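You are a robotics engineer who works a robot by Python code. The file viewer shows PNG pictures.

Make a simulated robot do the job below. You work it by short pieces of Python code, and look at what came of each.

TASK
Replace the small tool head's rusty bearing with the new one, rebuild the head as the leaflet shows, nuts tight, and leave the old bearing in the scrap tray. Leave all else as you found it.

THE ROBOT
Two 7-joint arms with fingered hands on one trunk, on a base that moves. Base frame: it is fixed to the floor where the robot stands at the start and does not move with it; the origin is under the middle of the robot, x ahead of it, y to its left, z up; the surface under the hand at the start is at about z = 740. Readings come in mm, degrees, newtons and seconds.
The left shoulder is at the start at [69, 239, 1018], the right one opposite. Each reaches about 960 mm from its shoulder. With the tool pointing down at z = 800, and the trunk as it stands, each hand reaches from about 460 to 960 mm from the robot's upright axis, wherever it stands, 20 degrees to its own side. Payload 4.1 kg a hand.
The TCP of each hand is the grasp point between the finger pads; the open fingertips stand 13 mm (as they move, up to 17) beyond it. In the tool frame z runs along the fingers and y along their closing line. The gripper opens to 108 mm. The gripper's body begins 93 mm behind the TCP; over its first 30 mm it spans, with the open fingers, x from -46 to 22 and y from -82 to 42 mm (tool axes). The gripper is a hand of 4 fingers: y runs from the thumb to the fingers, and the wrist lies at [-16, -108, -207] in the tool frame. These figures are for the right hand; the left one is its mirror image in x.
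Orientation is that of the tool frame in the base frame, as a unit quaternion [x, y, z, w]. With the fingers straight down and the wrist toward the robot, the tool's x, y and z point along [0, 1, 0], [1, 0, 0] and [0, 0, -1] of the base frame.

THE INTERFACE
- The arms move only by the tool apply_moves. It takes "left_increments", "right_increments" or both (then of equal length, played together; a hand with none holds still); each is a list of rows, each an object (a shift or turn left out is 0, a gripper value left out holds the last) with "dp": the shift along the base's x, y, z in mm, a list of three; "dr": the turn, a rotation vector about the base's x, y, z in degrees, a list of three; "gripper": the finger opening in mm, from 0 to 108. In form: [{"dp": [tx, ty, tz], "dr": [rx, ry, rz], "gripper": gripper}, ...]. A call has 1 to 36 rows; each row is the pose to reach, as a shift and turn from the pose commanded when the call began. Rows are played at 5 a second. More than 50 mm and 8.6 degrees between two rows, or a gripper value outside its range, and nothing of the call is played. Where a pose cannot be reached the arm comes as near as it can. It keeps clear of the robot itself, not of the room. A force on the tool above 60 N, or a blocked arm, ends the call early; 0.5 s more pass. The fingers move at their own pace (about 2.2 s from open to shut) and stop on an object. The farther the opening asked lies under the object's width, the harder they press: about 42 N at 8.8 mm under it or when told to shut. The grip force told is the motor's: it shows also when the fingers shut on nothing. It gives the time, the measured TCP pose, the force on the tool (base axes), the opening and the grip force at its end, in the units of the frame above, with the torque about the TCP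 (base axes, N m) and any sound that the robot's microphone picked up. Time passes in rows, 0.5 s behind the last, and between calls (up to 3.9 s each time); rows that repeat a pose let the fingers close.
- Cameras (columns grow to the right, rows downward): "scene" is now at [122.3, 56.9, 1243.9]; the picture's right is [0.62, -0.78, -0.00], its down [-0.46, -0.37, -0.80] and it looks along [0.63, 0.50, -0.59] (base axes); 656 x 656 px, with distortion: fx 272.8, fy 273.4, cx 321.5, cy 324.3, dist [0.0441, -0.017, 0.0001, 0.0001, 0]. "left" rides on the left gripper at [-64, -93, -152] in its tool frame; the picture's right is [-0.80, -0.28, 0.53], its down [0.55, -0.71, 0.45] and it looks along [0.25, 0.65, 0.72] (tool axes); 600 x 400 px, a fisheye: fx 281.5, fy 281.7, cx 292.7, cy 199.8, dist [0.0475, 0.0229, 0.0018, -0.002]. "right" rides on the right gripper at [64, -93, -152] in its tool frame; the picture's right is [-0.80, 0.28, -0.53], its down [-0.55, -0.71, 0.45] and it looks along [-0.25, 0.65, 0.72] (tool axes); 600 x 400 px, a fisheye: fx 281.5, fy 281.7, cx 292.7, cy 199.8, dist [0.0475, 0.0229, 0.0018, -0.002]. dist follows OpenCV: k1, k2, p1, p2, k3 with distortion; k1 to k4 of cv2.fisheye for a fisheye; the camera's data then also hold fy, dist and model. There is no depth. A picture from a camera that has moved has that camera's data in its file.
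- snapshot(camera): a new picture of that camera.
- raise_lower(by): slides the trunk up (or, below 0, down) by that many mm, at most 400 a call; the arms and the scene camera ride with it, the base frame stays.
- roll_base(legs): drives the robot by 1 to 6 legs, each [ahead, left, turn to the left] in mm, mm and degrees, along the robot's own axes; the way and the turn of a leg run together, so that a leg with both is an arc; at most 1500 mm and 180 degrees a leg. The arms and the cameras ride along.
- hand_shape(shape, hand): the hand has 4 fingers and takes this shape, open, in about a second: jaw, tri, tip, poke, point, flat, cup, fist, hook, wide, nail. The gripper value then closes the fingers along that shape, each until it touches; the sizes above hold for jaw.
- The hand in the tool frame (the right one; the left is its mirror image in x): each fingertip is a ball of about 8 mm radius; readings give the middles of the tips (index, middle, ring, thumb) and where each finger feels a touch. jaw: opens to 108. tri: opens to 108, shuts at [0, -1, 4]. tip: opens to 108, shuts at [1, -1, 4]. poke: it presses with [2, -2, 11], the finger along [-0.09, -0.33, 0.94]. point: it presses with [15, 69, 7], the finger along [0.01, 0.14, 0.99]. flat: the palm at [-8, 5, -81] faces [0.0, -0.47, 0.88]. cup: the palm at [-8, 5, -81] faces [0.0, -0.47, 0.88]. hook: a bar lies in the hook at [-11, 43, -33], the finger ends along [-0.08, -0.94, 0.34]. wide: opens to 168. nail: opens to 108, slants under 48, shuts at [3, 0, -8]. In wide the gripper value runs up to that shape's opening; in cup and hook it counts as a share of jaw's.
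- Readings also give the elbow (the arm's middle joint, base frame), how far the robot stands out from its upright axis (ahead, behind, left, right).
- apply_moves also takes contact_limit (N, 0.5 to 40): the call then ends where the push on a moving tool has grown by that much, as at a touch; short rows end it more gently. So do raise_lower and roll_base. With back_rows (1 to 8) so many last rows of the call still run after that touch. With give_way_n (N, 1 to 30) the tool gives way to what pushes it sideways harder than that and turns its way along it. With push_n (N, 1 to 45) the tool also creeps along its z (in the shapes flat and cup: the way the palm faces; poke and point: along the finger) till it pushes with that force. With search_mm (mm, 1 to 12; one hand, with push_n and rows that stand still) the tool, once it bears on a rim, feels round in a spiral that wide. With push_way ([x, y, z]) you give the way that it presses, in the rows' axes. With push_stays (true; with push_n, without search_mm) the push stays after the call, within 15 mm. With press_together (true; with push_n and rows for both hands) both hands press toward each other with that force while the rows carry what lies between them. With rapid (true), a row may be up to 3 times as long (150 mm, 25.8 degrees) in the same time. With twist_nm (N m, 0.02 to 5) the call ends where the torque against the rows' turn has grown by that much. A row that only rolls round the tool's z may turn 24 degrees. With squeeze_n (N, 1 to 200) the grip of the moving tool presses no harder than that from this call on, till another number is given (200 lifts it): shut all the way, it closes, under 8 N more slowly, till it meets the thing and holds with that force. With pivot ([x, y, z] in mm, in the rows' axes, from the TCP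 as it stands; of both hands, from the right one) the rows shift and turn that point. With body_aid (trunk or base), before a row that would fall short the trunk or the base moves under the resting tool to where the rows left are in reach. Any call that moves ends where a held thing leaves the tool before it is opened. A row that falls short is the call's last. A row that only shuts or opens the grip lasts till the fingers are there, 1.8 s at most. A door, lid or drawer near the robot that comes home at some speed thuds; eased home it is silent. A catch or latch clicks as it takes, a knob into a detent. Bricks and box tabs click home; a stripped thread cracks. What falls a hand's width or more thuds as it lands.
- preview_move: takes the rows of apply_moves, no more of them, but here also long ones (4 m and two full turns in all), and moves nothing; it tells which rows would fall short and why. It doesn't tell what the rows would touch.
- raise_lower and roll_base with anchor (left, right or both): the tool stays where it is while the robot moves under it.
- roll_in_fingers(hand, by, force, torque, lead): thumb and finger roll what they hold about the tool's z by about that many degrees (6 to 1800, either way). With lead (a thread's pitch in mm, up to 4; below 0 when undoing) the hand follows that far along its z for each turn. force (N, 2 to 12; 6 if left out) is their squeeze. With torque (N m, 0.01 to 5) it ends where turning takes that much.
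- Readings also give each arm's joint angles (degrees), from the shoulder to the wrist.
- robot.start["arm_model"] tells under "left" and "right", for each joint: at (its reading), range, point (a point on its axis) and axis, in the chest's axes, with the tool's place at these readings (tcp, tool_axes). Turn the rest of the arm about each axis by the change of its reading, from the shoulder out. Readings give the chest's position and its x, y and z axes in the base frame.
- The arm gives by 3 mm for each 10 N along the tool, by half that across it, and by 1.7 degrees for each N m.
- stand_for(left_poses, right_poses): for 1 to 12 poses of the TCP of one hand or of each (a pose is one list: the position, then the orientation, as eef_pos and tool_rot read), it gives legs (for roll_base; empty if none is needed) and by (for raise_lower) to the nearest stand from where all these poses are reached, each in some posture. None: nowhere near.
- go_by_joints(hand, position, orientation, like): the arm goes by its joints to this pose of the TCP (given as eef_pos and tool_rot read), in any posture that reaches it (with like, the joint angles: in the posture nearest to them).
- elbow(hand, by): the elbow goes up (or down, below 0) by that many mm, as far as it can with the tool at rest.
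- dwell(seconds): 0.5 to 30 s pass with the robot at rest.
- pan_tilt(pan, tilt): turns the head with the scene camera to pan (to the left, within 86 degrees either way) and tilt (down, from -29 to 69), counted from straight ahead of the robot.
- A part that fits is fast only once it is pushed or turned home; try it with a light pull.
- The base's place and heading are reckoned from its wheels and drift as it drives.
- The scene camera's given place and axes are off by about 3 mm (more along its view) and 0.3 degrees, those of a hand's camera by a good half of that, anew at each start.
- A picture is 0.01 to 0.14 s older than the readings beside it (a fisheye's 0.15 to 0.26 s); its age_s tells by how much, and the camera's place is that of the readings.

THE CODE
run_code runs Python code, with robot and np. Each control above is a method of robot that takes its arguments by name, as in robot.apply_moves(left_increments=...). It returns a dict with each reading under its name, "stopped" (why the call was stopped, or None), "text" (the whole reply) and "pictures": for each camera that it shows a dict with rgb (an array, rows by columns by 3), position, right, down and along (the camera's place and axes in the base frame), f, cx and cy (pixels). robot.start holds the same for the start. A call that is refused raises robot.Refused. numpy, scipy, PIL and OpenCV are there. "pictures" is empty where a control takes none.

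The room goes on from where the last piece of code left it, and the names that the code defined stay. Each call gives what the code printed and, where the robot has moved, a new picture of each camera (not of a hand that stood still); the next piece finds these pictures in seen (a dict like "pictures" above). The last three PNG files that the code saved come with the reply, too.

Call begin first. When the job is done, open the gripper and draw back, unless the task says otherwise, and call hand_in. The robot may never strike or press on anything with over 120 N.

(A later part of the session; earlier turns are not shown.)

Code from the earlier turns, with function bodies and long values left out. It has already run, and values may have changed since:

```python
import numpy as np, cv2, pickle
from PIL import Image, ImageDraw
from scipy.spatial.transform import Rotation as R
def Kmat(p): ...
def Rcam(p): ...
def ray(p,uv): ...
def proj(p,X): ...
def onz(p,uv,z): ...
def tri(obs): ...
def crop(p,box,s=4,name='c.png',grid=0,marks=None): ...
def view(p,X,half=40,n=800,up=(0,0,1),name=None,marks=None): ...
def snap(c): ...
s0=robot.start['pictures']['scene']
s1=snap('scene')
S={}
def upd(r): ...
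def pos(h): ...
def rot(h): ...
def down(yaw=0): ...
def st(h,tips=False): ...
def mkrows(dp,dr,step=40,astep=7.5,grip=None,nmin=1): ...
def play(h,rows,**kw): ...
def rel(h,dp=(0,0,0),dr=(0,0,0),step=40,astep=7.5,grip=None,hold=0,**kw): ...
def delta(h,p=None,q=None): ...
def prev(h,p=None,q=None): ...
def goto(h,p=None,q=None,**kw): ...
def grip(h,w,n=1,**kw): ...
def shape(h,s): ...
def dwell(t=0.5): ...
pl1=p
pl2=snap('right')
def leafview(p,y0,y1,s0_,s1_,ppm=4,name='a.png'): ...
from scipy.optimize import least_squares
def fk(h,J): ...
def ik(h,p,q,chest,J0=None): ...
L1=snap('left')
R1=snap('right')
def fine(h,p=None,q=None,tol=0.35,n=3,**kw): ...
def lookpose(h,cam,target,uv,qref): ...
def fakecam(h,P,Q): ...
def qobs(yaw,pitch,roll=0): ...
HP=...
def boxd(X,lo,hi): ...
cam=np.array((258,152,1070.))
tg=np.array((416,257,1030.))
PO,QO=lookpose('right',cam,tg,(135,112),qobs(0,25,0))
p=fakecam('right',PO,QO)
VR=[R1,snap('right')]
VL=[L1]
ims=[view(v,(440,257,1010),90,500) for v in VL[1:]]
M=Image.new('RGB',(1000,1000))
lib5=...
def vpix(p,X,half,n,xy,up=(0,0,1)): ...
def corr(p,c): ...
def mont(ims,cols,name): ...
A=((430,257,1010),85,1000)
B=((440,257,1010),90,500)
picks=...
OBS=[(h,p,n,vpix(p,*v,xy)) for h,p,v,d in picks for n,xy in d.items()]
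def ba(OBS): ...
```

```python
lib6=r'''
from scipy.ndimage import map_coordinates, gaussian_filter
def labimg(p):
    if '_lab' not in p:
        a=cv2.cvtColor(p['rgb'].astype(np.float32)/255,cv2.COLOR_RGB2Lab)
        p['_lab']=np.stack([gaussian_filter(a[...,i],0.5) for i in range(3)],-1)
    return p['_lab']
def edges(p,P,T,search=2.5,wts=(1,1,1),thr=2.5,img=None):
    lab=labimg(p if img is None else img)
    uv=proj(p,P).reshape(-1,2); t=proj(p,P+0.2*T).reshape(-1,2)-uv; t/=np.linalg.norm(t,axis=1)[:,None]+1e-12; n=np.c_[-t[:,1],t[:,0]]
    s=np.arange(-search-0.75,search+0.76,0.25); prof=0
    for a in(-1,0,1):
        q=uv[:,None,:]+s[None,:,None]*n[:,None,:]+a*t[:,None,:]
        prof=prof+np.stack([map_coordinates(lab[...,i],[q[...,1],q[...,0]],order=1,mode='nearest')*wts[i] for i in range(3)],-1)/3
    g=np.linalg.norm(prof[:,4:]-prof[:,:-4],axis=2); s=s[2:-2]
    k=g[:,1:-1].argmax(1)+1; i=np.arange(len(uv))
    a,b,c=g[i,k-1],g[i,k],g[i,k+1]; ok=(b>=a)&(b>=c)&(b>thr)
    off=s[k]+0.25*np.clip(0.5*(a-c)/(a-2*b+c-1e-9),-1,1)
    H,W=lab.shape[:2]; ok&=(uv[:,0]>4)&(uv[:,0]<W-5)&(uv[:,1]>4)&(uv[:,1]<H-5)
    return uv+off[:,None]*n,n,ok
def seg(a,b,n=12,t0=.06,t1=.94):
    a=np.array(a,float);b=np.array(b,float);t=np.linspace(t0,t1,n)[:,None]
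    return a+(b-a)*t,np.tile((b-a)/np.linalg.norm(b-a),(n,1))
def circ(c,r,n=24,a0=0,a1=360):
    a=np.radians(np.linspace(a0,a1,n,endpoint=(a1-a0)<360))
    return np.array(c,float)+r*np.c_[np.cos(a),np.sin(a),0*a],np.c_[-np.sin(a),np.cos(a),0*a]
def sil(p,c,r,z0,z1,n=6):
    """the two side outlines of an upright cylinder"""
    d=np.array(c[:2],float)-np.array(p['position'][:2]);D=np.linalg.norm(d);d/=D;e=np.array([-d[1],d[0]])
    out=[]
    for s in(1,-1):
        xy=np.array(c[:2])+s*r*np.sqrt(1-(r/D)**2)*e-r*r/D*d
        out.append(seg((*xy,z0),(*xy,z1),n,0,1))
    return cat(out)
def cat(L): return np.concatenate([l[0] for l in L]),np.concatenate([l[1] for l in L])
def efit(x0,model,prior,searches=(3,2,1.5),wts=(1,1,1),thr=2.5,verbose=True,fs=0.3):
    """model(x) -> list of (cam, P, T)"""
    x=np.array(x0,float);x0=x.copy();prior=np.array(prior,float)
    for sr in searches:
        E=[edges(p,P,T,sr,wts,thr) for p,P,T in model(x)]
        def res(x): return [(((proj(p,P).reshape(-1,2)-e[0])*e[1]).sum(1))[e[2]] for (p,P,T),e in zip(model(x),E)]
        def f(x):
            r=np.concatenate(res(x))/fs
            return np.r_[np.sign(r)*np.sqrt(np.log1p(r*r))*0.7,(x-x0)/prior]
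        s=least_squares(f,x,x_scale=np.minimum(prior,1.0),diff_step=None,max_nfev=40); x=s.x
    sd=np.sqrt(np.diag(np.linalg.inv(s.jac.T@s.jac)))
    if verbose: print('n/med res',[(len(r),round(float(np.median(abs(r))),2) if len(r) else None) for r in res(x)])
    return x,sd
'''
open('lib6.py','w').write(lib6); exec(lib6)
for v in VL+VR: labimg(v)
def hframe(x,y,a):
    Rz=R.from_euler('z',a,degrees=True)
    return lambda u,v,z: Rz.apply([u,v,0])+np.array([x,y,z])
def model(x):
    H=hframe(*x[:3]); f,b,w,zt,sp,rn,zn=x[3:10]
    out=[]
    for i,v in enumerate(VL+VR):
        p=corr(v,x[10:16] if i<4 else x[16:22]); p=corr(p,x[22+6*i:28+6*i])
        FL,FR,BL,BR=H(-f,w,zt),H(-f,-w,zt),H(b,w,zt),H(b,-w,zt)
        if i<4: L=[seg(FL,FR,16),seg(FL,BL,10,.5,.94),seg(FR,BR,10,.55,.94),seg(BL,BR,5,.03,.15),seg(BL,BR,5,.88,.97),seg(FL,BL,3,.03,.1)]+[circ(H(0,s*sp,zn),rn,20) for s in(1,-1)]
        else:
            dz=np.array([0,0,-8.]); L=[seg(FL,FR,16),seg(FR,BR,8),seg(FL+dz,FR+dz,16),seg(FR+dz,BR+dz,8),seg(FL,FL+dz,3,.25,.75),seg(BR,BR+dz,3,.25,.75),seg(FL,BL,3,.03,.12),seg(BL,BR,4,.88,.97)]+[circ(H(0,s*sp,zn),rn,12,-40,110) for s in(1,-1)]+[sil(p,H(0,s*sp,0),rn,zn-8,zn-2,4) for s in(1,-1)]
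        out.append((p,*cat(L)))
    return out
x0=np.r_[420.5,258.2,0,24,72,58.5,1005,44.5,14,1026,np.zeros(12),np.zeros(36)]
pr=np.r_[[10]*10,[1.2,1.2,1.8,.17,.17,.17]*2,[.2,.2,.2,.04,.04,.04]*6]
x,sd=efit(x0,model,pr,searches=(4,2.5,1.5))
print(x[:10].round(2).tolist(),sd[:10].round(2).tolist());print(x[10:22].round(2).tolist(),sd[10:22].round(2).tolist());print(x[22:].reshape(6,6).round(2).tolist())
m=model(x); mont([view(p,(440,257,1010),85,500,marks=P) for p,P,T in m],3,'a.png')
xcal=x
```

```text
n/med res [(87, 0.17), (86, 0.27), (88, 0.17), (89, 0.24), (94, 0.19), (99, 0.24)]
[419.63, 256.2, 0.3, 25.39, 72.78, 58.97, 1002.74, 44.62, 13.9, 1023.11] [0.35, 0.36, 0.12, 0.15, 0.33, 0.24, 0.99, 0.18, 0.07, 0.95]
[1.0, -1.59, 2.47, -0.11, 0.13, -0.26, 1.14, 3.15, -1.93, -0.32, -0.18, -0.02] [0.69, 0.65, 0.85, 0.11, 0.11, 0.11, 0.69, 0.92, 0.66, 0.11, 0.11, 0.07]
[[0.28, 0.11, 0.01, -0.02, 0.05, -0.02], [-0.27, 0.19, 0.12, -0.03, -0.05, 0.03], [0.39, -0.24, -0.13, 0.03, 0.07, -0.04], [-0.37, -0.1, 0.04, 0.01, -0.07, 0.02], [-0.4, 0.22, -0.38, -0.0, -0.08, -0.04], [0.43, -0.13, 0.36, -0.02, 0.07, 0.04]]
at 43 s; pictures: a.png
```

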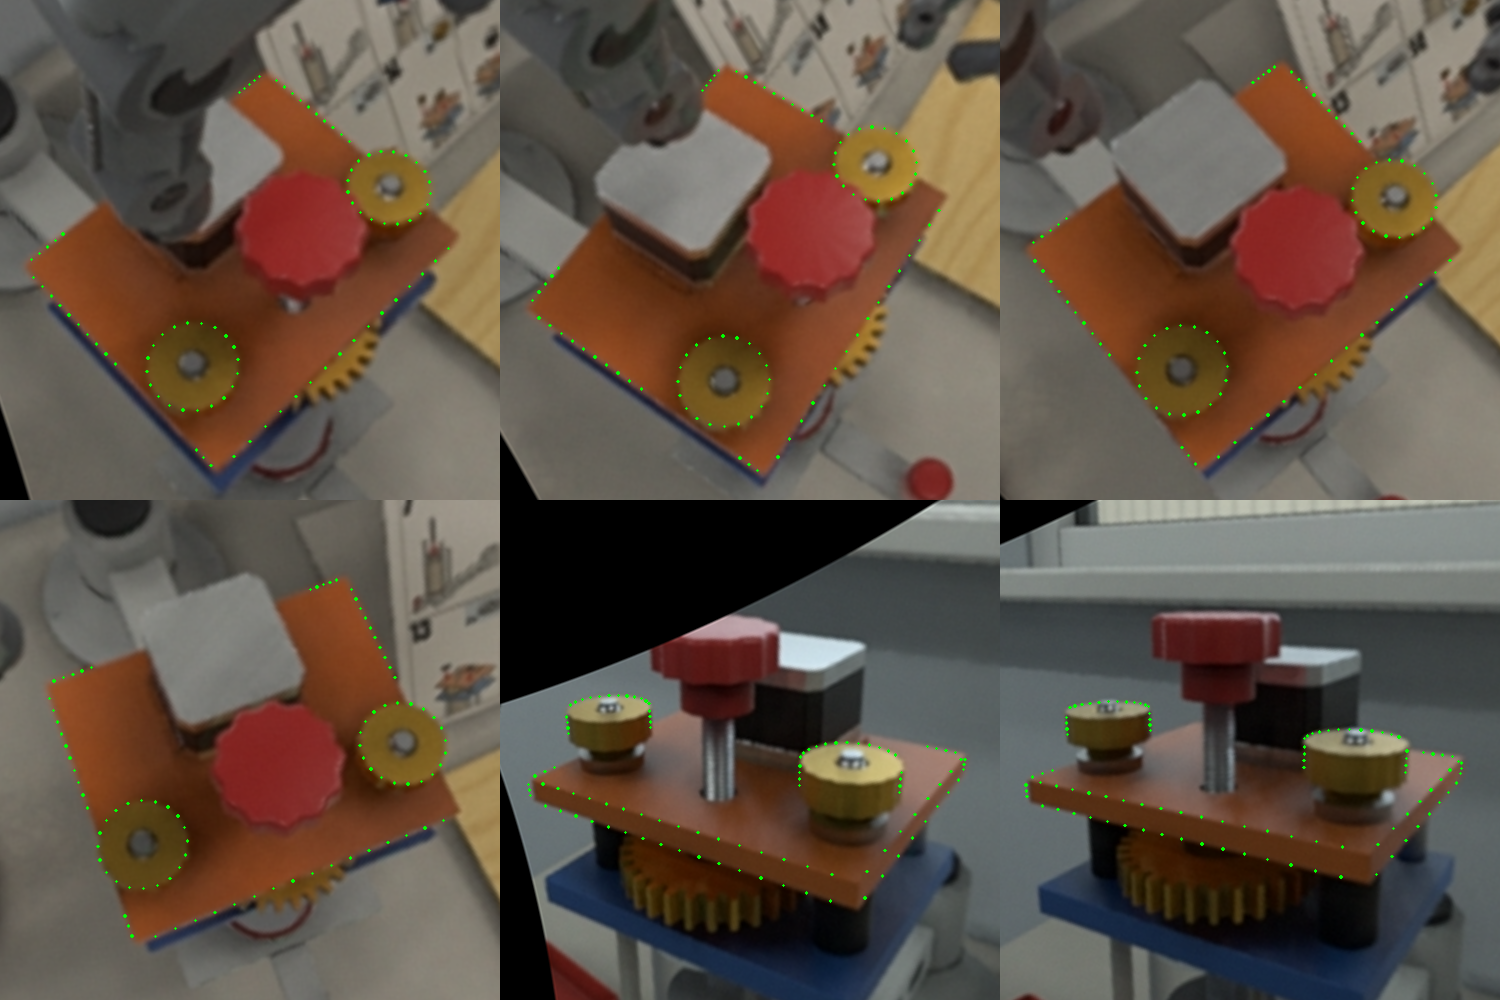

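```python
CC={'left':xcal[10:16],'right':xcal[16:22]}
def sn(c):
    p=snap(c); return corr(p,CC[c]) if c in CC else p
HX,HY=419.6,256.2
def tips(h='left'): return pos(h)+rot(h).apply(S[h+'_fingertips'])
goto('left',(HX-40,HY,1095),down(-80),hold=2)
ims=[]
for sh,w in [('nail',28),('tip',28),('tri',28)]:
    shape('left',sh); grip('left',w); grip('left',w); dwell(0.5); st('left',1)
    p=sn('right'); ims.append(view(p,pos('left')+[0,0,10],60,600,marks=tips()))
mont(ims,3,'a.png')
```

```text
left t 48.8 pos [ 380.1  258.1 1094.1] rpy [ -0.2   0.1 -79.9] F [0.4, 0.7, 0.1] T [-0.01, 0.05, -0.02] w 27.5 gf 0.0 stop: None
   tips [[-1.6, 22.9, -6.8], [8.8, -4.2, -51.2], [26.5, -8.3, -59.9], [-0.2, -21.3, -9.5]] J [-49.5, 132.3, 70.7, 127.3, 139.3, -45.5, -28.4] elb [132.2, 600.9, 1368.0]
   > left_mean force: [-0.19, -0.19, 0.1]
   > right_mean force: [-0.12, 0.04, -0.32]
left t 52.9 pos [ 380.1  258.1 1094.1] rpy [ -0.2   0.1 -79.9] F [0.6, -0.3, -0.4] T [0.01, -0.04, 0.03] w 28.8 gf 0.0 stop: None
   tips [[-0.3, 20.7, 4.0], [9.7, -3.6, -50.5], [26.5, -8.3, -59.9], [0.5, -21.9, 3.5]] J [-49.5, 132.3, 70.7, 127.3, 139.3, -45.5, -28.4] elb [132.2, 600.9, 1368.0]
   > left_mean force: [0.07, -0.39, -0.32]
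   > right_mean force: [0.2, 0.21, -0.06]
left t 56.9 pos [ 380.1  258.1 1094.1] rpy [ -0.2   0.1 -79.9] F [-0.7, 0.0, -0.3] T [-0.02, -0.03, 0.0] w 26.8 gf 0.1 stop: None
   tips [[-8.7, 22.5, 5.3], [10.2, 22.5, 3.8], [26.5, -8.3, -59.9], [1.0, -21.9, 2.8]] J [-49.5, 132.3, 70.7, 127.3, 139.3, -45.5, -28.4] elb [132.2, 600.9, 1368.0]
   > left_mean force: [0.19, -0.06, -0.16]
   > right_mean force: [0.06, -0.01, -0.05]
at 57 s; pictures: scene, left, a.png
```

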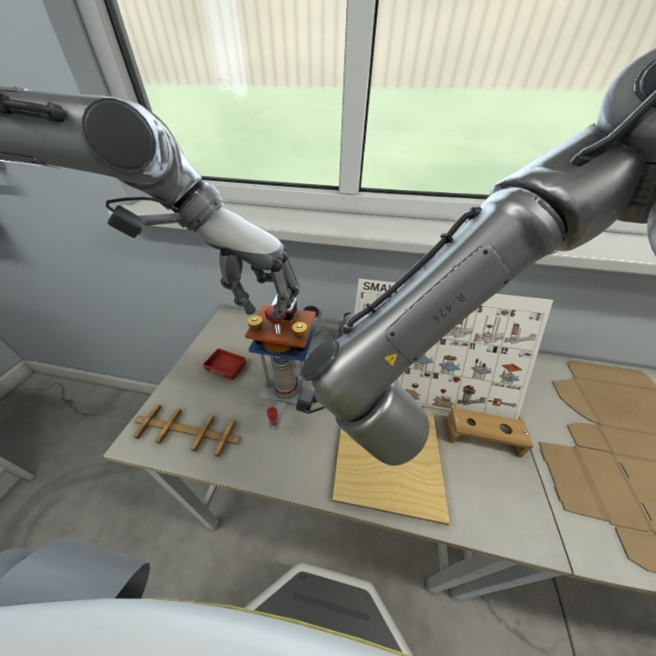

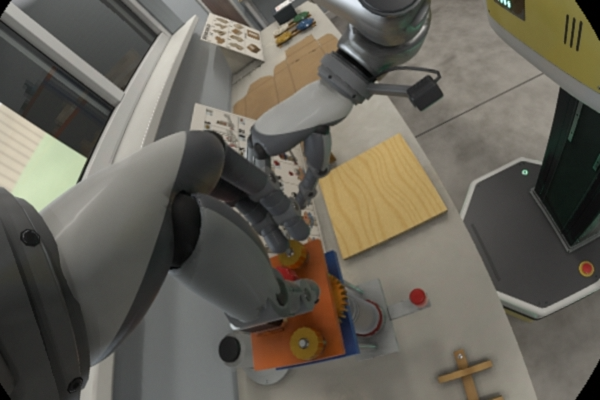

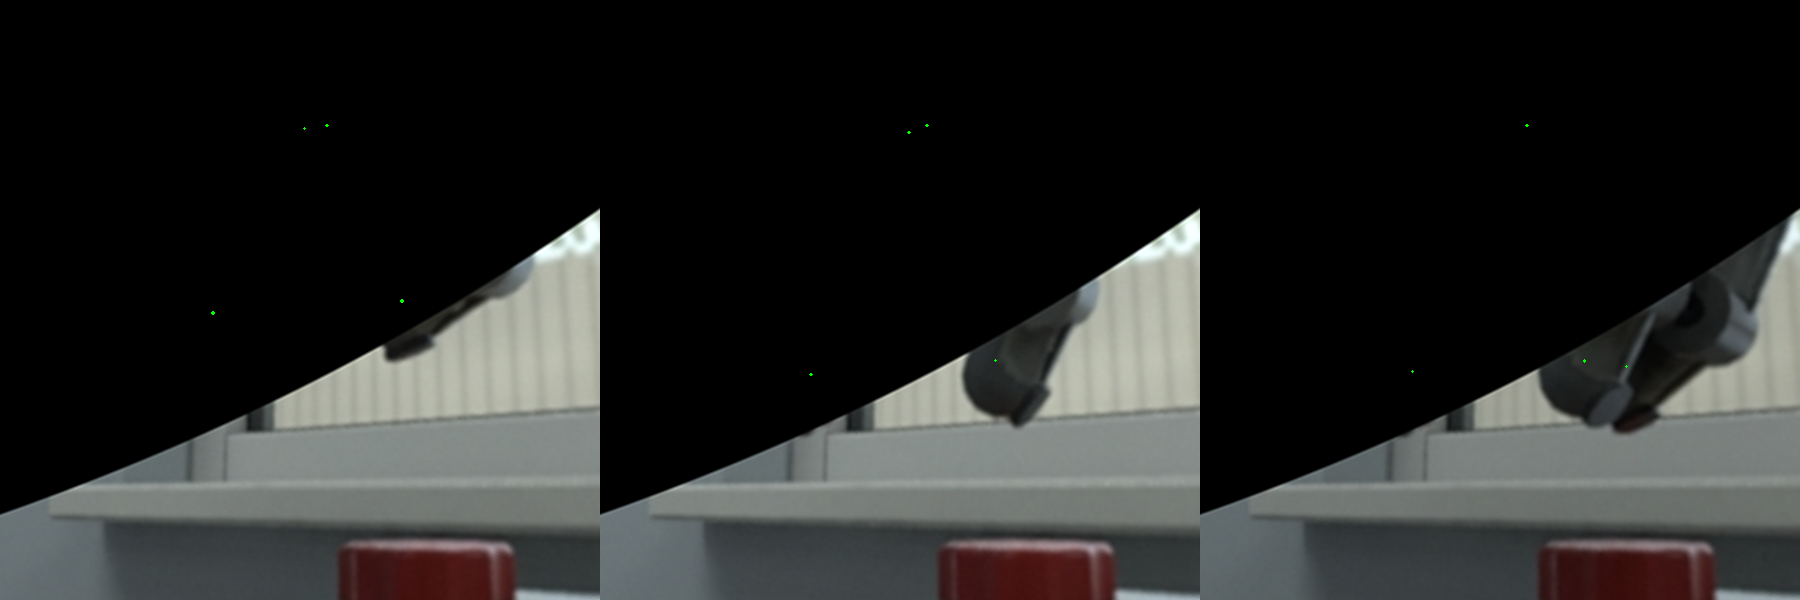

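```python
goto('left',(362,HY-10,1095),down(-80)); goto('left',(362,HY-10,1045),down(-80),hold=2)
ims=[];FT=[]
for sh,w in [('nail',22),('tip',22),('tri',22)]:
    shape('left',sh); grip('left',w); dwell(0.5); st('left',1)
    p=sn('right'); FT.append((p,sn('left'),tips())); ims.append(view(p,pos('left')+[0,0,15],50,600,marks=tips()))
for p,l,t in FT: ims.append(view(l,pos('left')+[0,0,5],50,600,marks=t))
mont(ims,3,'a.png')
```

```text
left t 62.5 pos [ 362.2  244.1 1045.6] rpy [ -0.1  -0.1 -80. ] F [-0.3, -0.4, 0.1] T [0.02, 0.0, -0.02] w 21.8 gf 0.0 stop: None
   tips [[-1.6, 18.9, -7.9], [9.4, -4.9, -50.4], [26.5, -8.3, -59.9], [-0.4, -18.7, -8.6]] J [-52.0, 133.3, 67.2, 134.4, 131.6, -36.5, -23.8] elb [142.2, 598.6, 1360.0]
   > left_mean force: [-0.14, -0.18, 0.11]
   > right_mean force: [0.03, 0.0, -0.1]
left t 66.2 pos [ 362.2  244.1 1045.6] rpy [ -0.1  -0.1 -80. ] F [-0.2, 0.4, 0.2] T [0.02, 0.02, 0.02] w 23.9 gf 0.0 stop: None
   tips [[-0.1, 17.9, 3.7], [8.9, -3.9, -50.1], [27.4, -8.4, -60.1], [1.0, -19.8, 3.9]] J [-52.0, 133.3, 67.2, 134.4, 131.6, -36.5, -23.8] elb [142.2, 598.6, 1360.0]
   > left_mean force: [0.06, -0.12, -0.1]
   > right_mean force: [0.18, 0.06, -0.22]
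left t 69.9 pos [ 362.2  244.  1045.6] rpy [ -0.1  -0.1 -80. ] F [0.0, 0.5, -0.1] T [-0.03, 0.0, 0.01] w 20.4 gf 0.1 stop: None
   tips [[-8.9, 18.3, 4.5], [10.0, 18.7, 3.7], [27.4, -8.4, -60.1], [1.3, -20.6, 2.7]] J [-52.0, 133.3, 67.2, 134.4, 131.6, -36.5, -23.8] elb [142.2, 598.6, 1360.0]
   > left_mean force: [0.09, 0.01, -0.06]
   > right_mean force: [0.19, -0.22, -0.12]
at 70 s; pictures: scene, left, a.png
```

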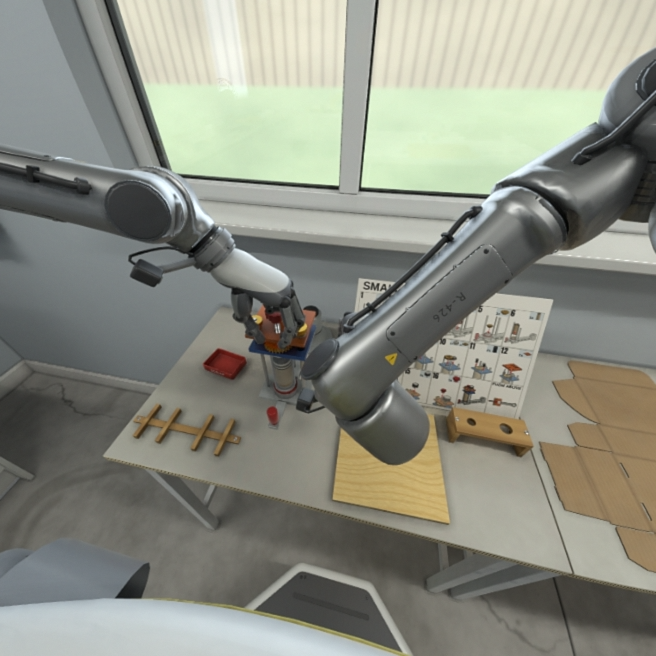

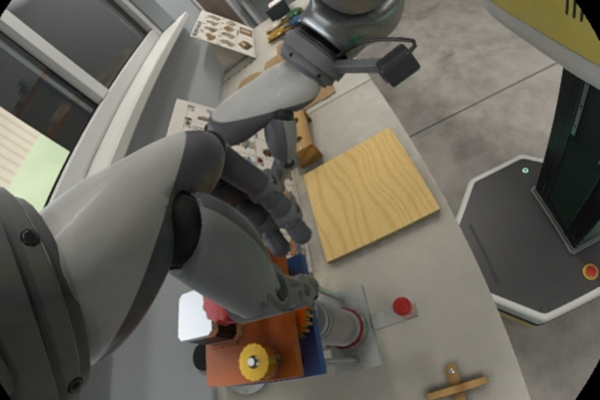

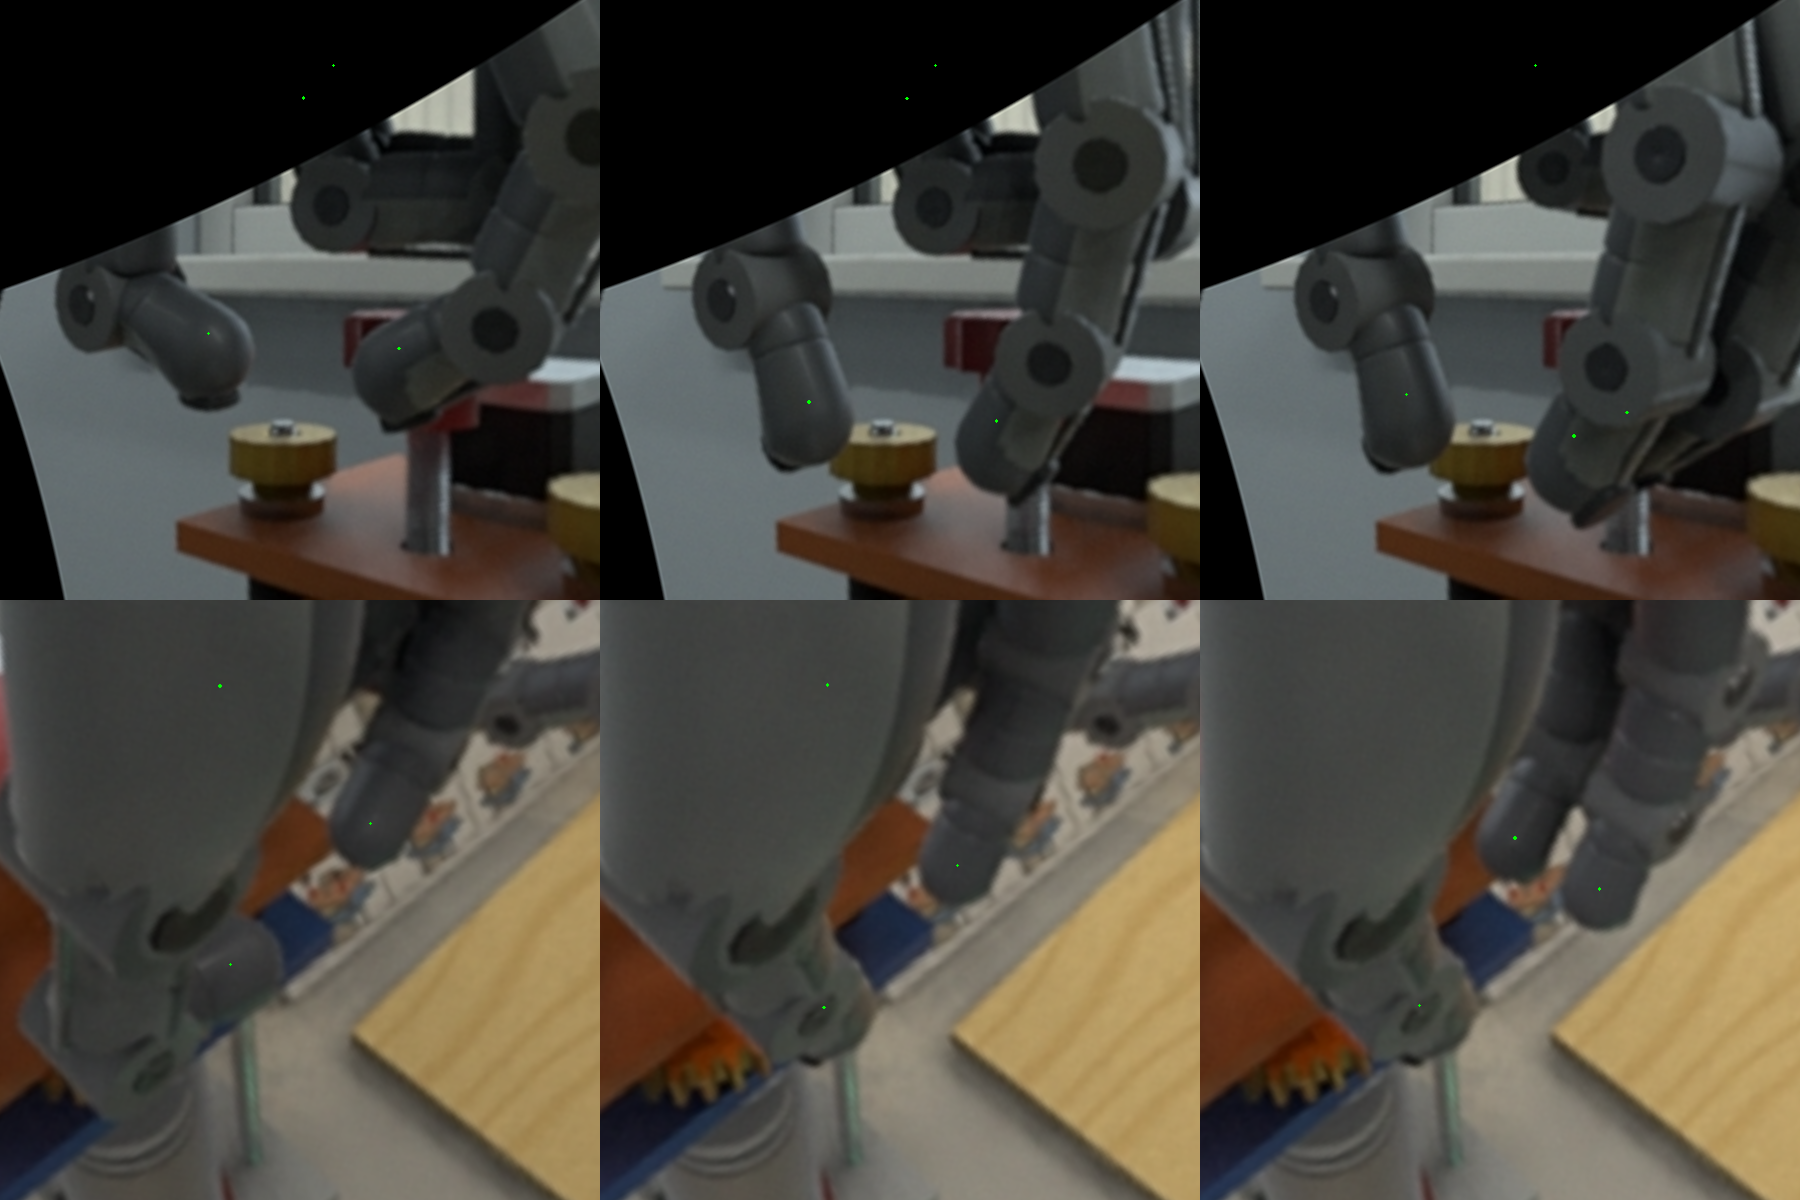

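```python
goto('left',(362,HY,1095),down(-80)); shape('left','tip'); grip('left',4)
fine('left',(HX,HY,1082),down(-80)); st('left',1)
r=rel('left',(0,0,-14),step=0.7,contact_limit=1.5); st('left',1)
dwell(0.5); st('left',1); print(tips())
p=sn('right'); view(p,(HX,HY,1060),50,800,marks=tips(),name='a.png')
rel('left',(0,0,15))
```

```text
left t 79.1 pos [ 418.8  256.7 1081.4] rpy [  0.1   0.2 -80.1] F [0.4, 0.1, -0.1] T [0.0, 0.03, 0.01] w 4.1 gf 0.0 stop: None
   tips [[-0.6, 10.3, 5.4], [9.7, -4.1, -50.5], [27.6, -6.6, -59.0], [-0.7, -11.1, 3.3]] J [-53.7, 136.8, 71.0, 120.5, 139.9, -45.2, -32.9] elb [160.4, 584.7, 1363.6]
   > left_mean force: [-0.09, 0.19, -0.03]
   > right_mean force: [0.03, -0.04, -0.13]
   > left joints allow a turn about the tool's z of: [40.0, -100.0]
left t 82.8 pos [ 418.7  256.4 1073. ] rpy [  0.1   0.2 -80.1] F [0.9, 0.6, -0.6] T [0.04, 0.02, 0.0] w 6.3 gf 0.0 stop: stopped in row 16 (left hand): the force on the tool changed by as much as was asked; the commanded pose now lies on the row's line, as far along as the tool got
   tips [[-0.7, 9.4, 4.2], [9.7, -4.1, -50.5], [27.6, -6.6, -59.0], [-0.7, -11.1, 3.3]] J [-54.3, 137.1, 70.3, 121.2, 139.2, -43.8, -33.0] elb [162.1, 583.9, 1366.5]
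   > left joints allow a turn about the tool's z of: [40.0, -30.0]
   > stopped in row 16 (left hand): the force on the tool changed by as much as was asked; the commanded pose now lies on the row's line, as far along as the tool got
left t 83.4 pos [ 418.8  255.6 1073.2] rpy [  0.1   0.2 -80.1] F [-0.4, 1.1, -0.3] T [0.0, 0.01, -0.01] w 6.3 gf 0.0 stop: None
   tips [[-2.2, 5.1, 2.4], [10.1, -3.5, -54.4], [26.4, -7.2, -61.7], [-2.2, -4.4, 2.8]] J [-54.1, 137.1, 70.3, 121.3, 139.1, -43.8, -32.9] elb [162.1, 583.9, 1366.5]
   > left_mean force: [-0.16, 0.07, -0.22]
   > right_mean force: [-0.16, 0.09, 0.08]
[[ 417.5  250.2 1070.8]
 [ 428.1  260.6 1127.6]
 [ 443.5  267.  1135. ]
 [ 415.9  259.6 1070.4]]
at 84 s; pictures: scene, left, a.png
```

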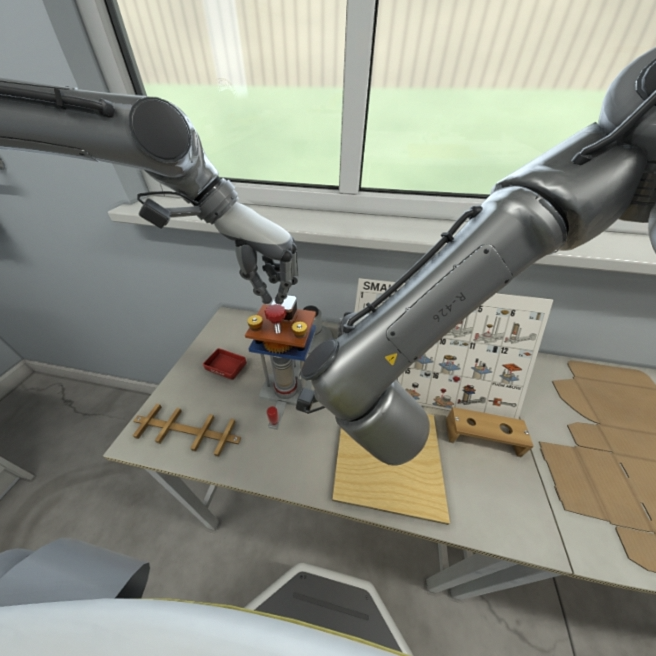

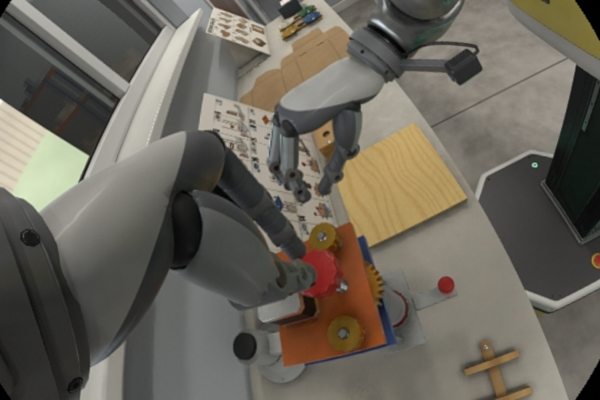

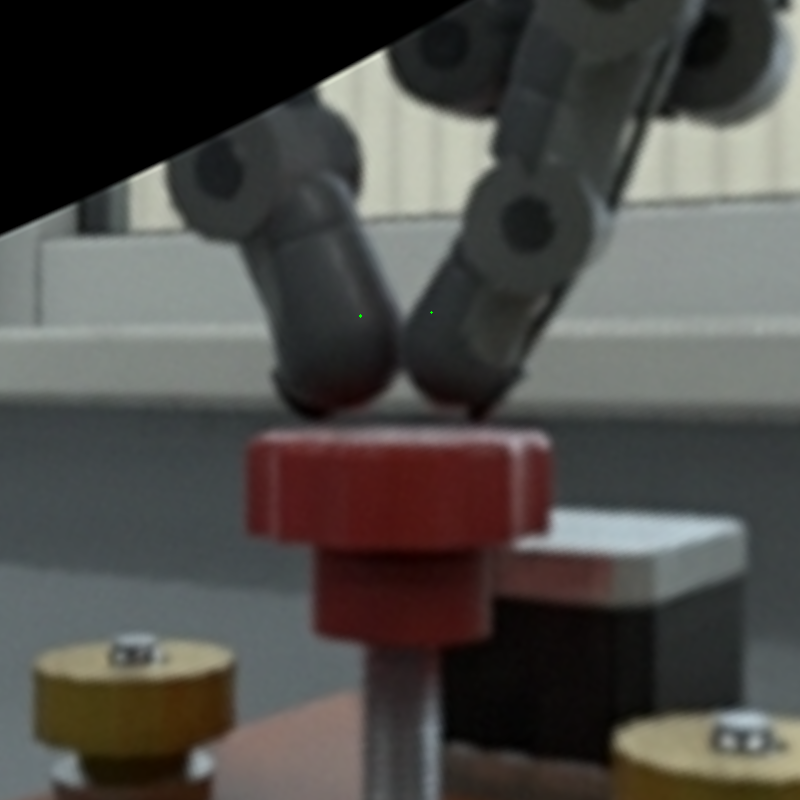

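```python
x0=xcal.copy(); x0[10:]=0; x0[0:2]=(420,257); x0[6]=1006.2; x0[9]=1026.5
pr2=pr.copy(); pr2[6]=0.15
# start from the old solution moved up by 3.5 mm
def model2(x):
    y=x.copy()
    out=model(np.r_[x[:6],x[6]-3.5,x[7:9],x[9]-3.5,x[10:]])
    return out
xs=xcal.copy()
print('cam axes z comps', [Rcam(v)[2].round(2).tolist() for v in (VL[0],VR[1])])
xs[6]+=3.5; xs[9]+=3.5; xs[10:13]+=3.5*Rcam(VL[0])[2]; xs[16:19]+=3.5*Rcam(VR[1])[2]
print(xs[10:22].round(2).tolist())
xcal2=xs
CC={'left':xs[10:16],'right':xs[16:22]}
p=sn('right'); labimg(p)
def m3(x):
    c=x[:2]
    return [(p,*cat([sil(p,c,x[2],1012,1030,8),sil(p,c,x[3],1036,1042,4),sil(p,c,x[4],1048,1055,4)]))]
x,sd=efit([HX,HY,4.8,11,19.5],m3,[.5,.5,3,3,3]); print(x.round(2).tolist())
H=hframe(HX,HY,0.3)
mk=[circ((HX,HY,z),r,24)[0] for z,r in [(1059.5,19.5),(1045.5,19.5),(1034,11),(1006.2,5.5),(988,33),(978,33)]]+[circ(H(0,s*44.7,z),r,16)[0] for s in(1,-1) for z,r in[(1026.6,14),(1016.6,14),(1010.2,11),(1006.2,11),(970.2,8)]]+[seg(H(-25.4,59,z),H(-25.4,-59,z),20,0,1)[0] for z in (970.2,962.2)]
view(p,(430,257,1010),75,1200,name='a.png',marks=np.concatenate(mk))
```

```text
cam axes z comps [[-0.53, -0.44, -0.72], [0.48, -0.84, -0.24]]
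[-0.86, -3.13, -0.05, -0.11, 0.13, -0.26, 2.84, 0.2, -2.77, -0.32, -0.18, -0.02]
n/med res [(30, 0.11)]
[419.76, 255.95, 4.75, 11.12, 18.52]
at 84 s; pictures: a.png
```

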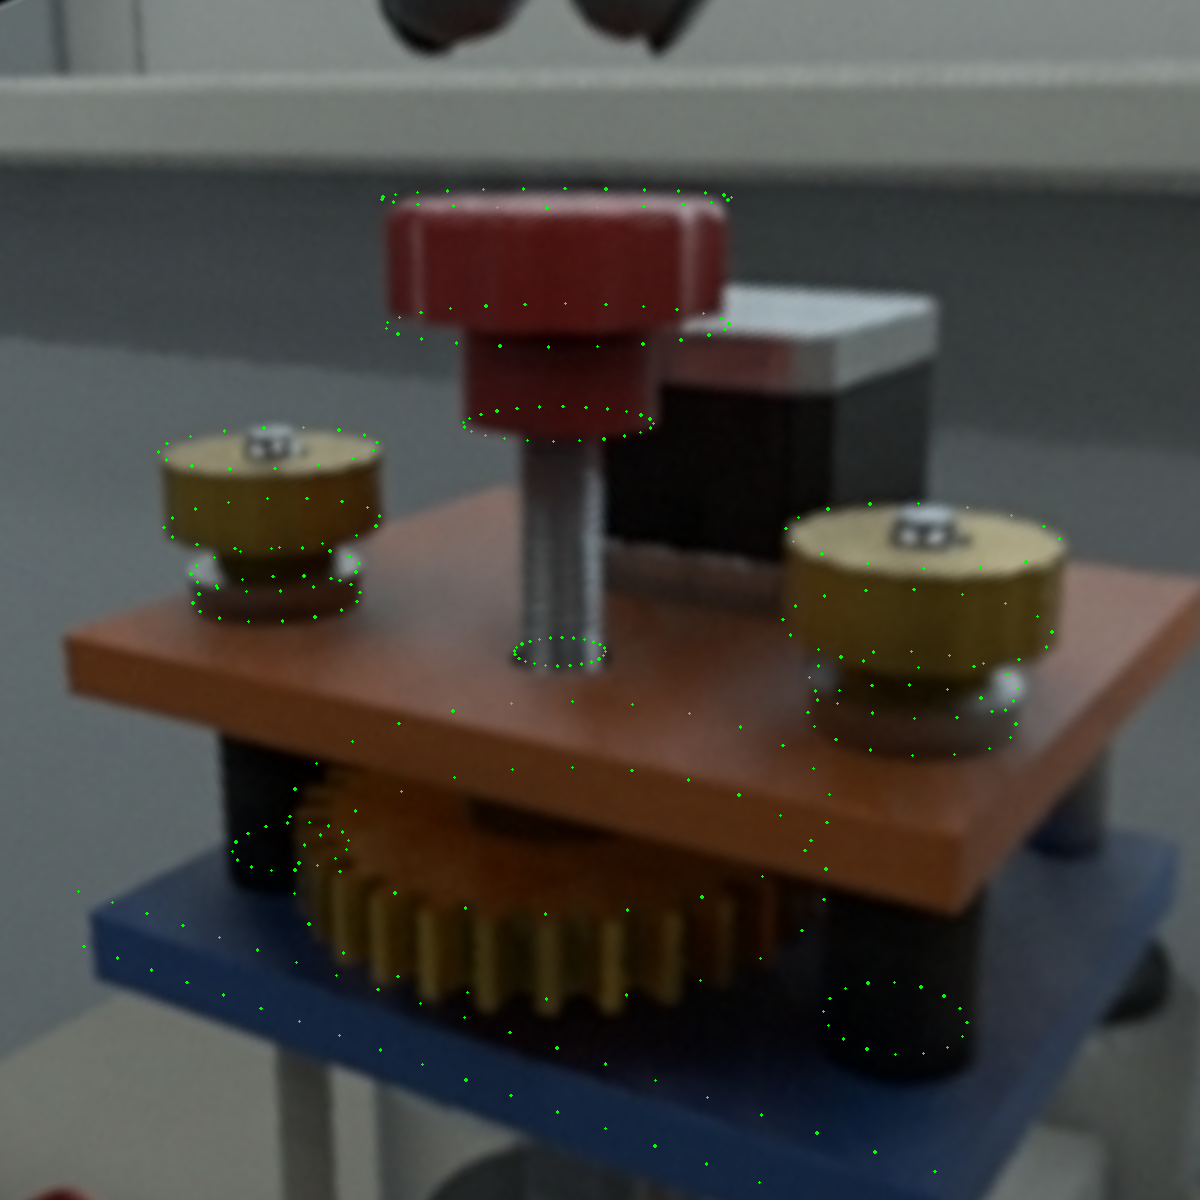

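```python
goto('left',(HX,HY+30,1130),down(-80))
print(prev('left',(520,520,1080),down(-40)))
goto('left',(480,480,1130),down(-50)); goto('left',(560,520,960),down(-10),hold=2); dwell(0.5); st('left',1)
T1=sn('left'); TS=sn('scene')
Image.fromarray(T1['rgb']).resize((1200,800),Image.BICUBIC).save('a.png')
```

```text
every row is in reach
left fingertips at the last pose, as now bent (base frame): [[527.0, 511.0, 1075.0], [523.0, 529.0, 1131.0], [532.0, 544.0, 1140.0], [511.0, 525.0, 1077.0]]
left t 89.1 pos [558.9 520.4 961.2] rpy [ -0.2   0.1 -10. ] F [0.0, -0.1, 0.1] T [0.02, -0.01, 0.02] w 2.7 gf 0.0 stop: None
   tips [[-1.1, 8.8, 4.8], [10.4, -4.0, -51.1], [26.8, -6.5, -59.7], [-0.9, -11.6, 3.4]] J [-54.2, 135.9, 29.7, 108.4, 82.6, -16.6, 45.0] elb [158.9, 602.5, 1347.3]
   > left_mean force: [0.16, -0.32, 0.04]
   > right_mean force: [-0.15, 0.14, -0.25]
at 89 s; pictures: scene, left, a.png
```

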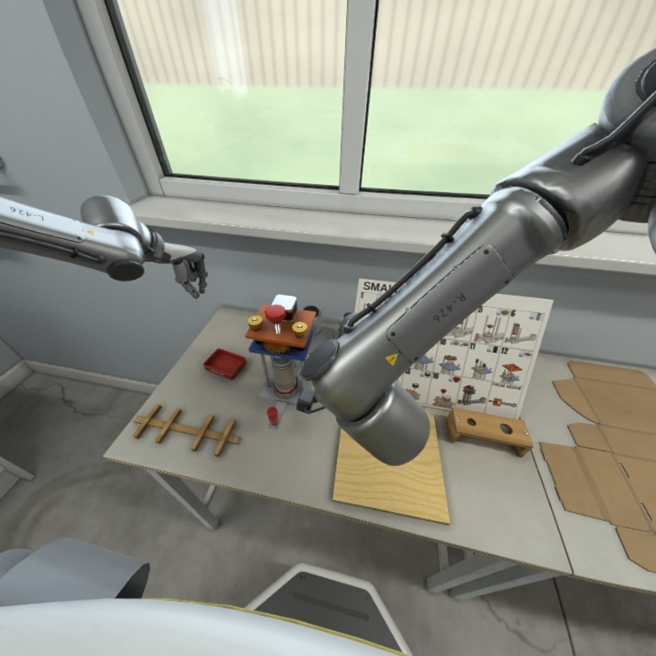

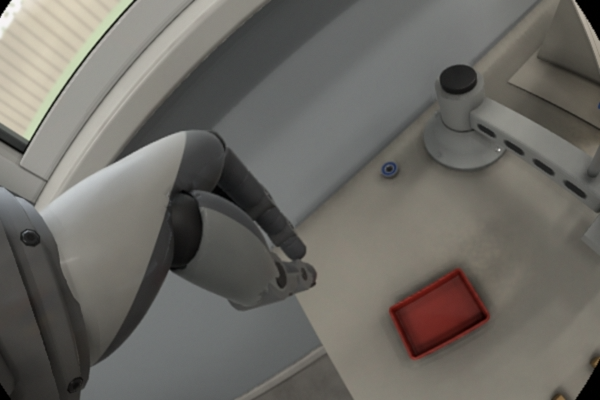

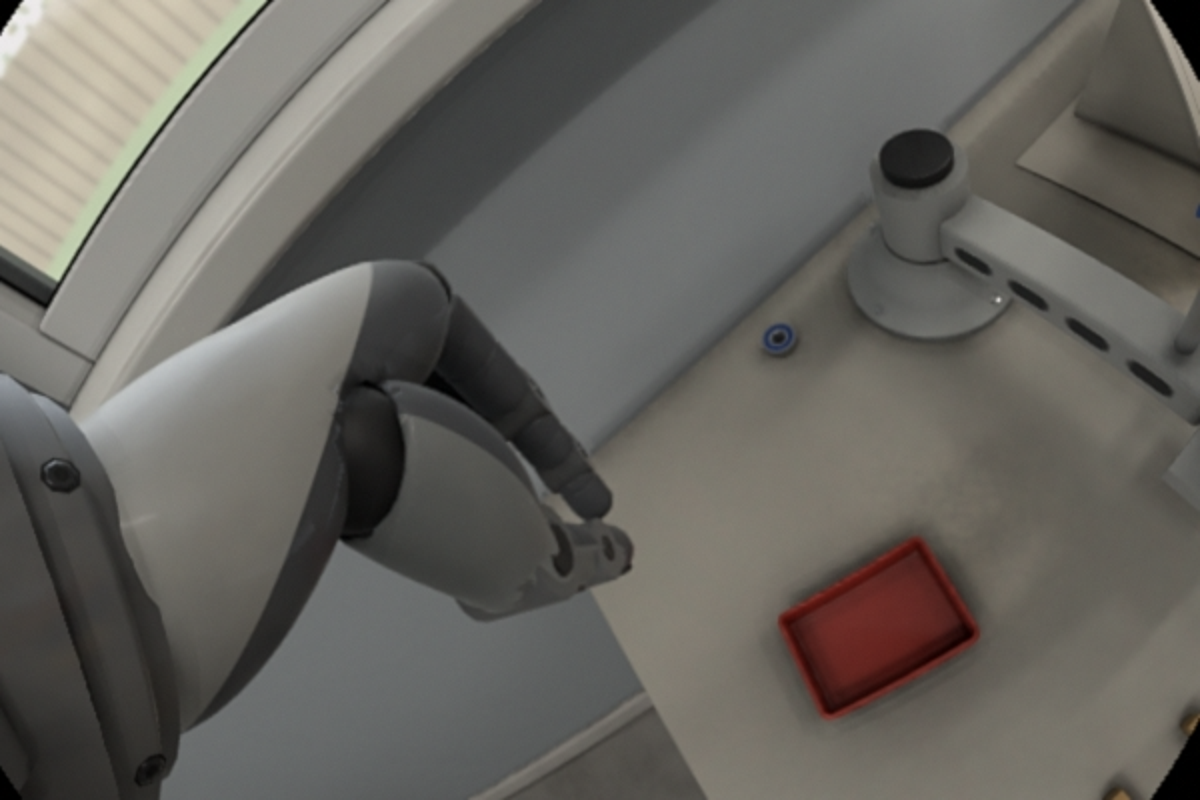

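```python
for n,uv in dict(back1=(298,228),back2=(400,125),back3=(500,42),left1=(297,296),left2=(352,398)).items(): print(n,onz(T1,uv,740))
print('bearing',onz(T1,(390,168.5),748))
for uv in [(390,310),(459,268),(489,317),(414,359)]: print('tray',onz(T1,uv,762))
# sill lower front edge: plane through camera in two views (line along y)
def xz(p,uv): 
    d=ray(p,uv); return np.array(p['position'])[[0,2]],d[[0,2]]
def ix(a,b):
    t=np.linalg.solve(np.c_[a[1],-b[1]],b[0]-a[0]); return a[0]+t[0]*a[1]
print('sill low edge',ix(xz(T1,(200,65)),xz(s1,(150,215))), ix(xz(T1,(200,65)),xz(TS,(330,249))))
print('sill corner',tri([(s0,(251,196)),(TS,(110,217))]))
print(tri([(s1,(403,395)),(pl2,(170,310))]))
print('bench holes',tri([(s1,(390.5,395.5)),(pl2,(131,308))]),tri([(s1,(426,393.5)),(pl2,(215,315))]))
print('board corner',tri([(s1,(352,400)),(pl2,(60,273)),(pl1,(247,266))]))
def topview(p,c,half,z,n=800,name=None,marks=None):
    t=(np.arange(n)-(n-1)/2)/(n/2)*half
    P=np.stack([c[0]-t[:,None]+0*t[None,:],c[1]-t[None,:]+0*t[:,None],np.full((n,n),z)],-1)
    uv=proj(p,P.reshape(-1,3)).reshape(n,n,2).astype(np.float32)
    im=Image.fromarray(cv2.remap(p['rgb'],uv[...,0],uv[...,1],cv2.INTER_CUBIC)); d=ImageDraw.Draw(im)
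    g=50 if half>100 else (10 if half>25 else 5)
    for X in np.arange(np.ceil((c[0]-half)/g)*g,c[0]+half,g):
        y=(c[0]-X)/half*n/2+(n-1)/2; d.line([(0,y),(10,y)],fill=(255,255,0)); d.text((12,y-5),'%d'%X,fill=(255,255,0))
    for Y in np.arange(np.ceil((c[1]-half)/g)*g,c[1]+half,g):
        x=(c[1]-Y)/half*n/2+(n-1)/2; d.line([(x,0),(x,10)],fill=(255,255,0)); d.text((x-8,12),'%d'%Y,fill=(255,255,0))
    if marks is not None:
        for m in np.array(marks,float).reshape(-1,3):
            o=np.array(p['position']); m=o+(m-o)*(z-o[2])/(m[2]-o[2])
            x=(c[1]-m[1])/half*n/2+(n-1)/2;y=(c[0]-m[0])/half*n/2+(n-1)/2; d.ellipse([x-1.2,y-1.2,x+1.2,y+1.2],fill=(0,255,0))
    if name: im.save(name)
    return im
topview(TS,(480,400),300,740,900,'a.png')
```

```text
back1 [755.6 560.9 740. ]
back2 [775.9 306.4 740. ]
back3 [759.4  27.  740. ]
left1 [654.2 621.3 740. ]
left2 [482.8 623.9 740. ]
bearing [716.1 381.7 748. ]
tray [544.7 514.7 762. ]
tray [529.1 418.2 762. ]
tray [463.3 430.6 762. ]
tray [479.5 525.7 762. ]
sill low edge [ 699.7 1054.9] [ 646.3 1068.4]
sill corner (array([ 829.9,  971.1, 1011.3]), [array([-2.3,  1.2]), array([ 2.5, -1.8])])
(array([ 445. , -197.6,  782.9]), [array([2.3, 0.5]), array([-4.5, -2.4])])
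bench holes (array([ 441.6, -167.4,  790.1]), [array([0.7, 0.3]), array([-1.5, -1.1])]) (array([ 441.3, -238. ,  790.1]), [array([1. , 0.1]), array([-2. , -0.7])])
board corner (array([ 466.4, -100. ,  749.3]), [array([ 0.9, -0.4]), array([-0.6,  1.1]), array([-1.6, -0.7])])
at 89 s; pictures: a.png
```

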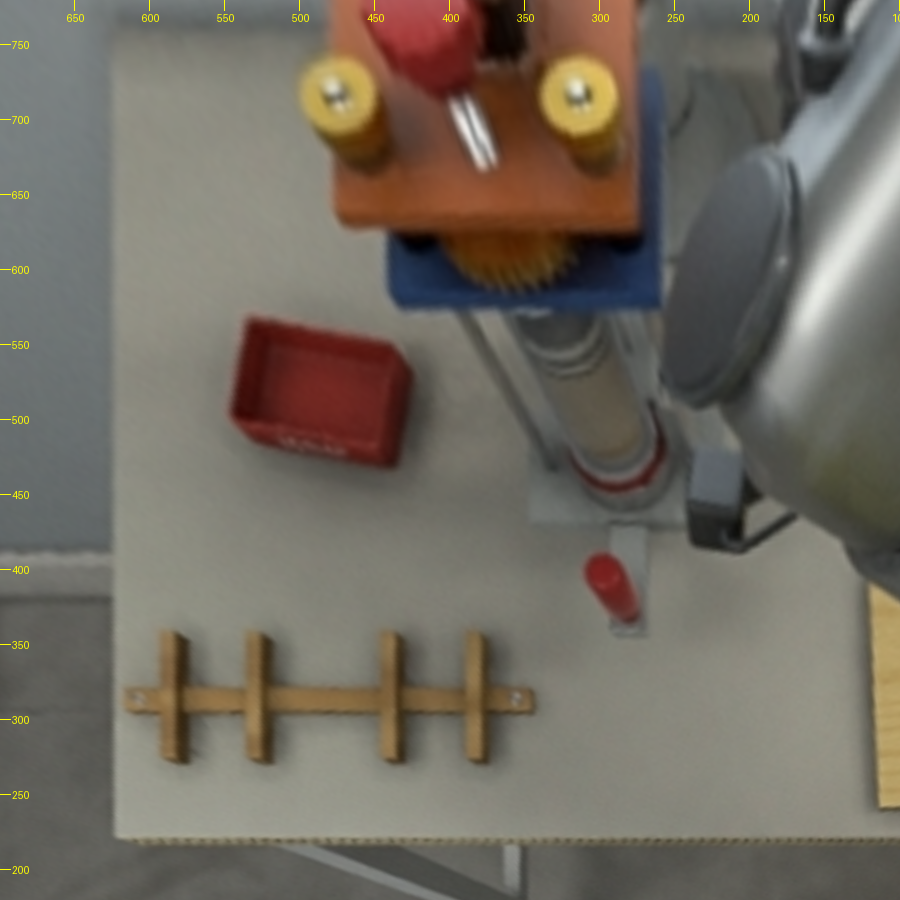

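```python
goto('left',(480,480,1130),down(-50)); goto('left',(HX,HY,1120),down(-85))
shape('left','tri'); grip('left',56)
fine('left',(HX,HY,1085),down(-85)); st('left',1)
r=goto('left',(HX,HY,1057),down(-85),step=4,contact_limit=4); st('left')
fine('left',(HX,HY,1057),down(-85)); st('left',1)
def look(X,half=50,name='a.png',mk=None,n=750):
    global PR,PL
    PR=sn('right');PL=sn('left')
    m=tips()[[0,1,3]] if mk is None else mk
    mont([view(PR,X,half,n,marks=m),view(PL,X,half,n,marks=m)],2,name)
look((HX,HY,1050))
```

```text
left t 99.6 pos [ 420.9  255.6 1085.5] rpy [  0.2  -0.  -85.2] F [-0.1, 0.2, 0.4] T [-0.01, -0.01, 0.01] w 55.5 gf 0.0 stop: None
   tips [[-9.5, 35.3, 4.8], [8.5, 35.8, 4.0], [27.5, -8.0, -59.6], [4.1, -36.5, 2.6]] J [-49.8, 139.1, 66.6, 116.9, 148.2, -47.3, -43.9] elb [164.2, 569.1, 1378.9]
   > left_mean force: [-0.5, 0.01, -0.19]
   > right_mean force: [-0.15, -0.14, -0.02]
   > left joints allow a turn about the tool's z of: [30.0, -40.0]
left t 101.7 pos [ 419.6  256.7 1056.4] rpy [  0.1  -0.1 -84.8] F [0.3, 0.1, 0.2] T [-0.01, 0.05, -0.06] w 55.5 gf 0.1 stop: None
   > left joints allow a turn about the tool's z of: [30.0, -30.0]
left t 104.7 pos [ 419.2  257.6 1056.6] rpy [ -0.1   0.1 -85.3] F [-0.3, -0.8, 0.0] T [0.01, -0.04, -0.01] w 55.5 gf 0.1 stop: None
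   tips [[-9.5, 35.3, 4.8], [8.5, 35.8, 4.0], [27.5, -8.0, -59.6], [4.1, -36.5, 2.6]] J [-52.0, 139.8, 65.0, 118.6, 146.8, -43.8, -44.7] elb [170.8, 570.9, 1369.5]
   > left_mean force: [0.08, 0.04, 0.52]
   > right_mean force: [0.34, -0.27, 0.48]
   > left joints allow a turn about the tool's z of: [30.0, -30.0]
at 105 s; pictures: scene, left, a.png
```

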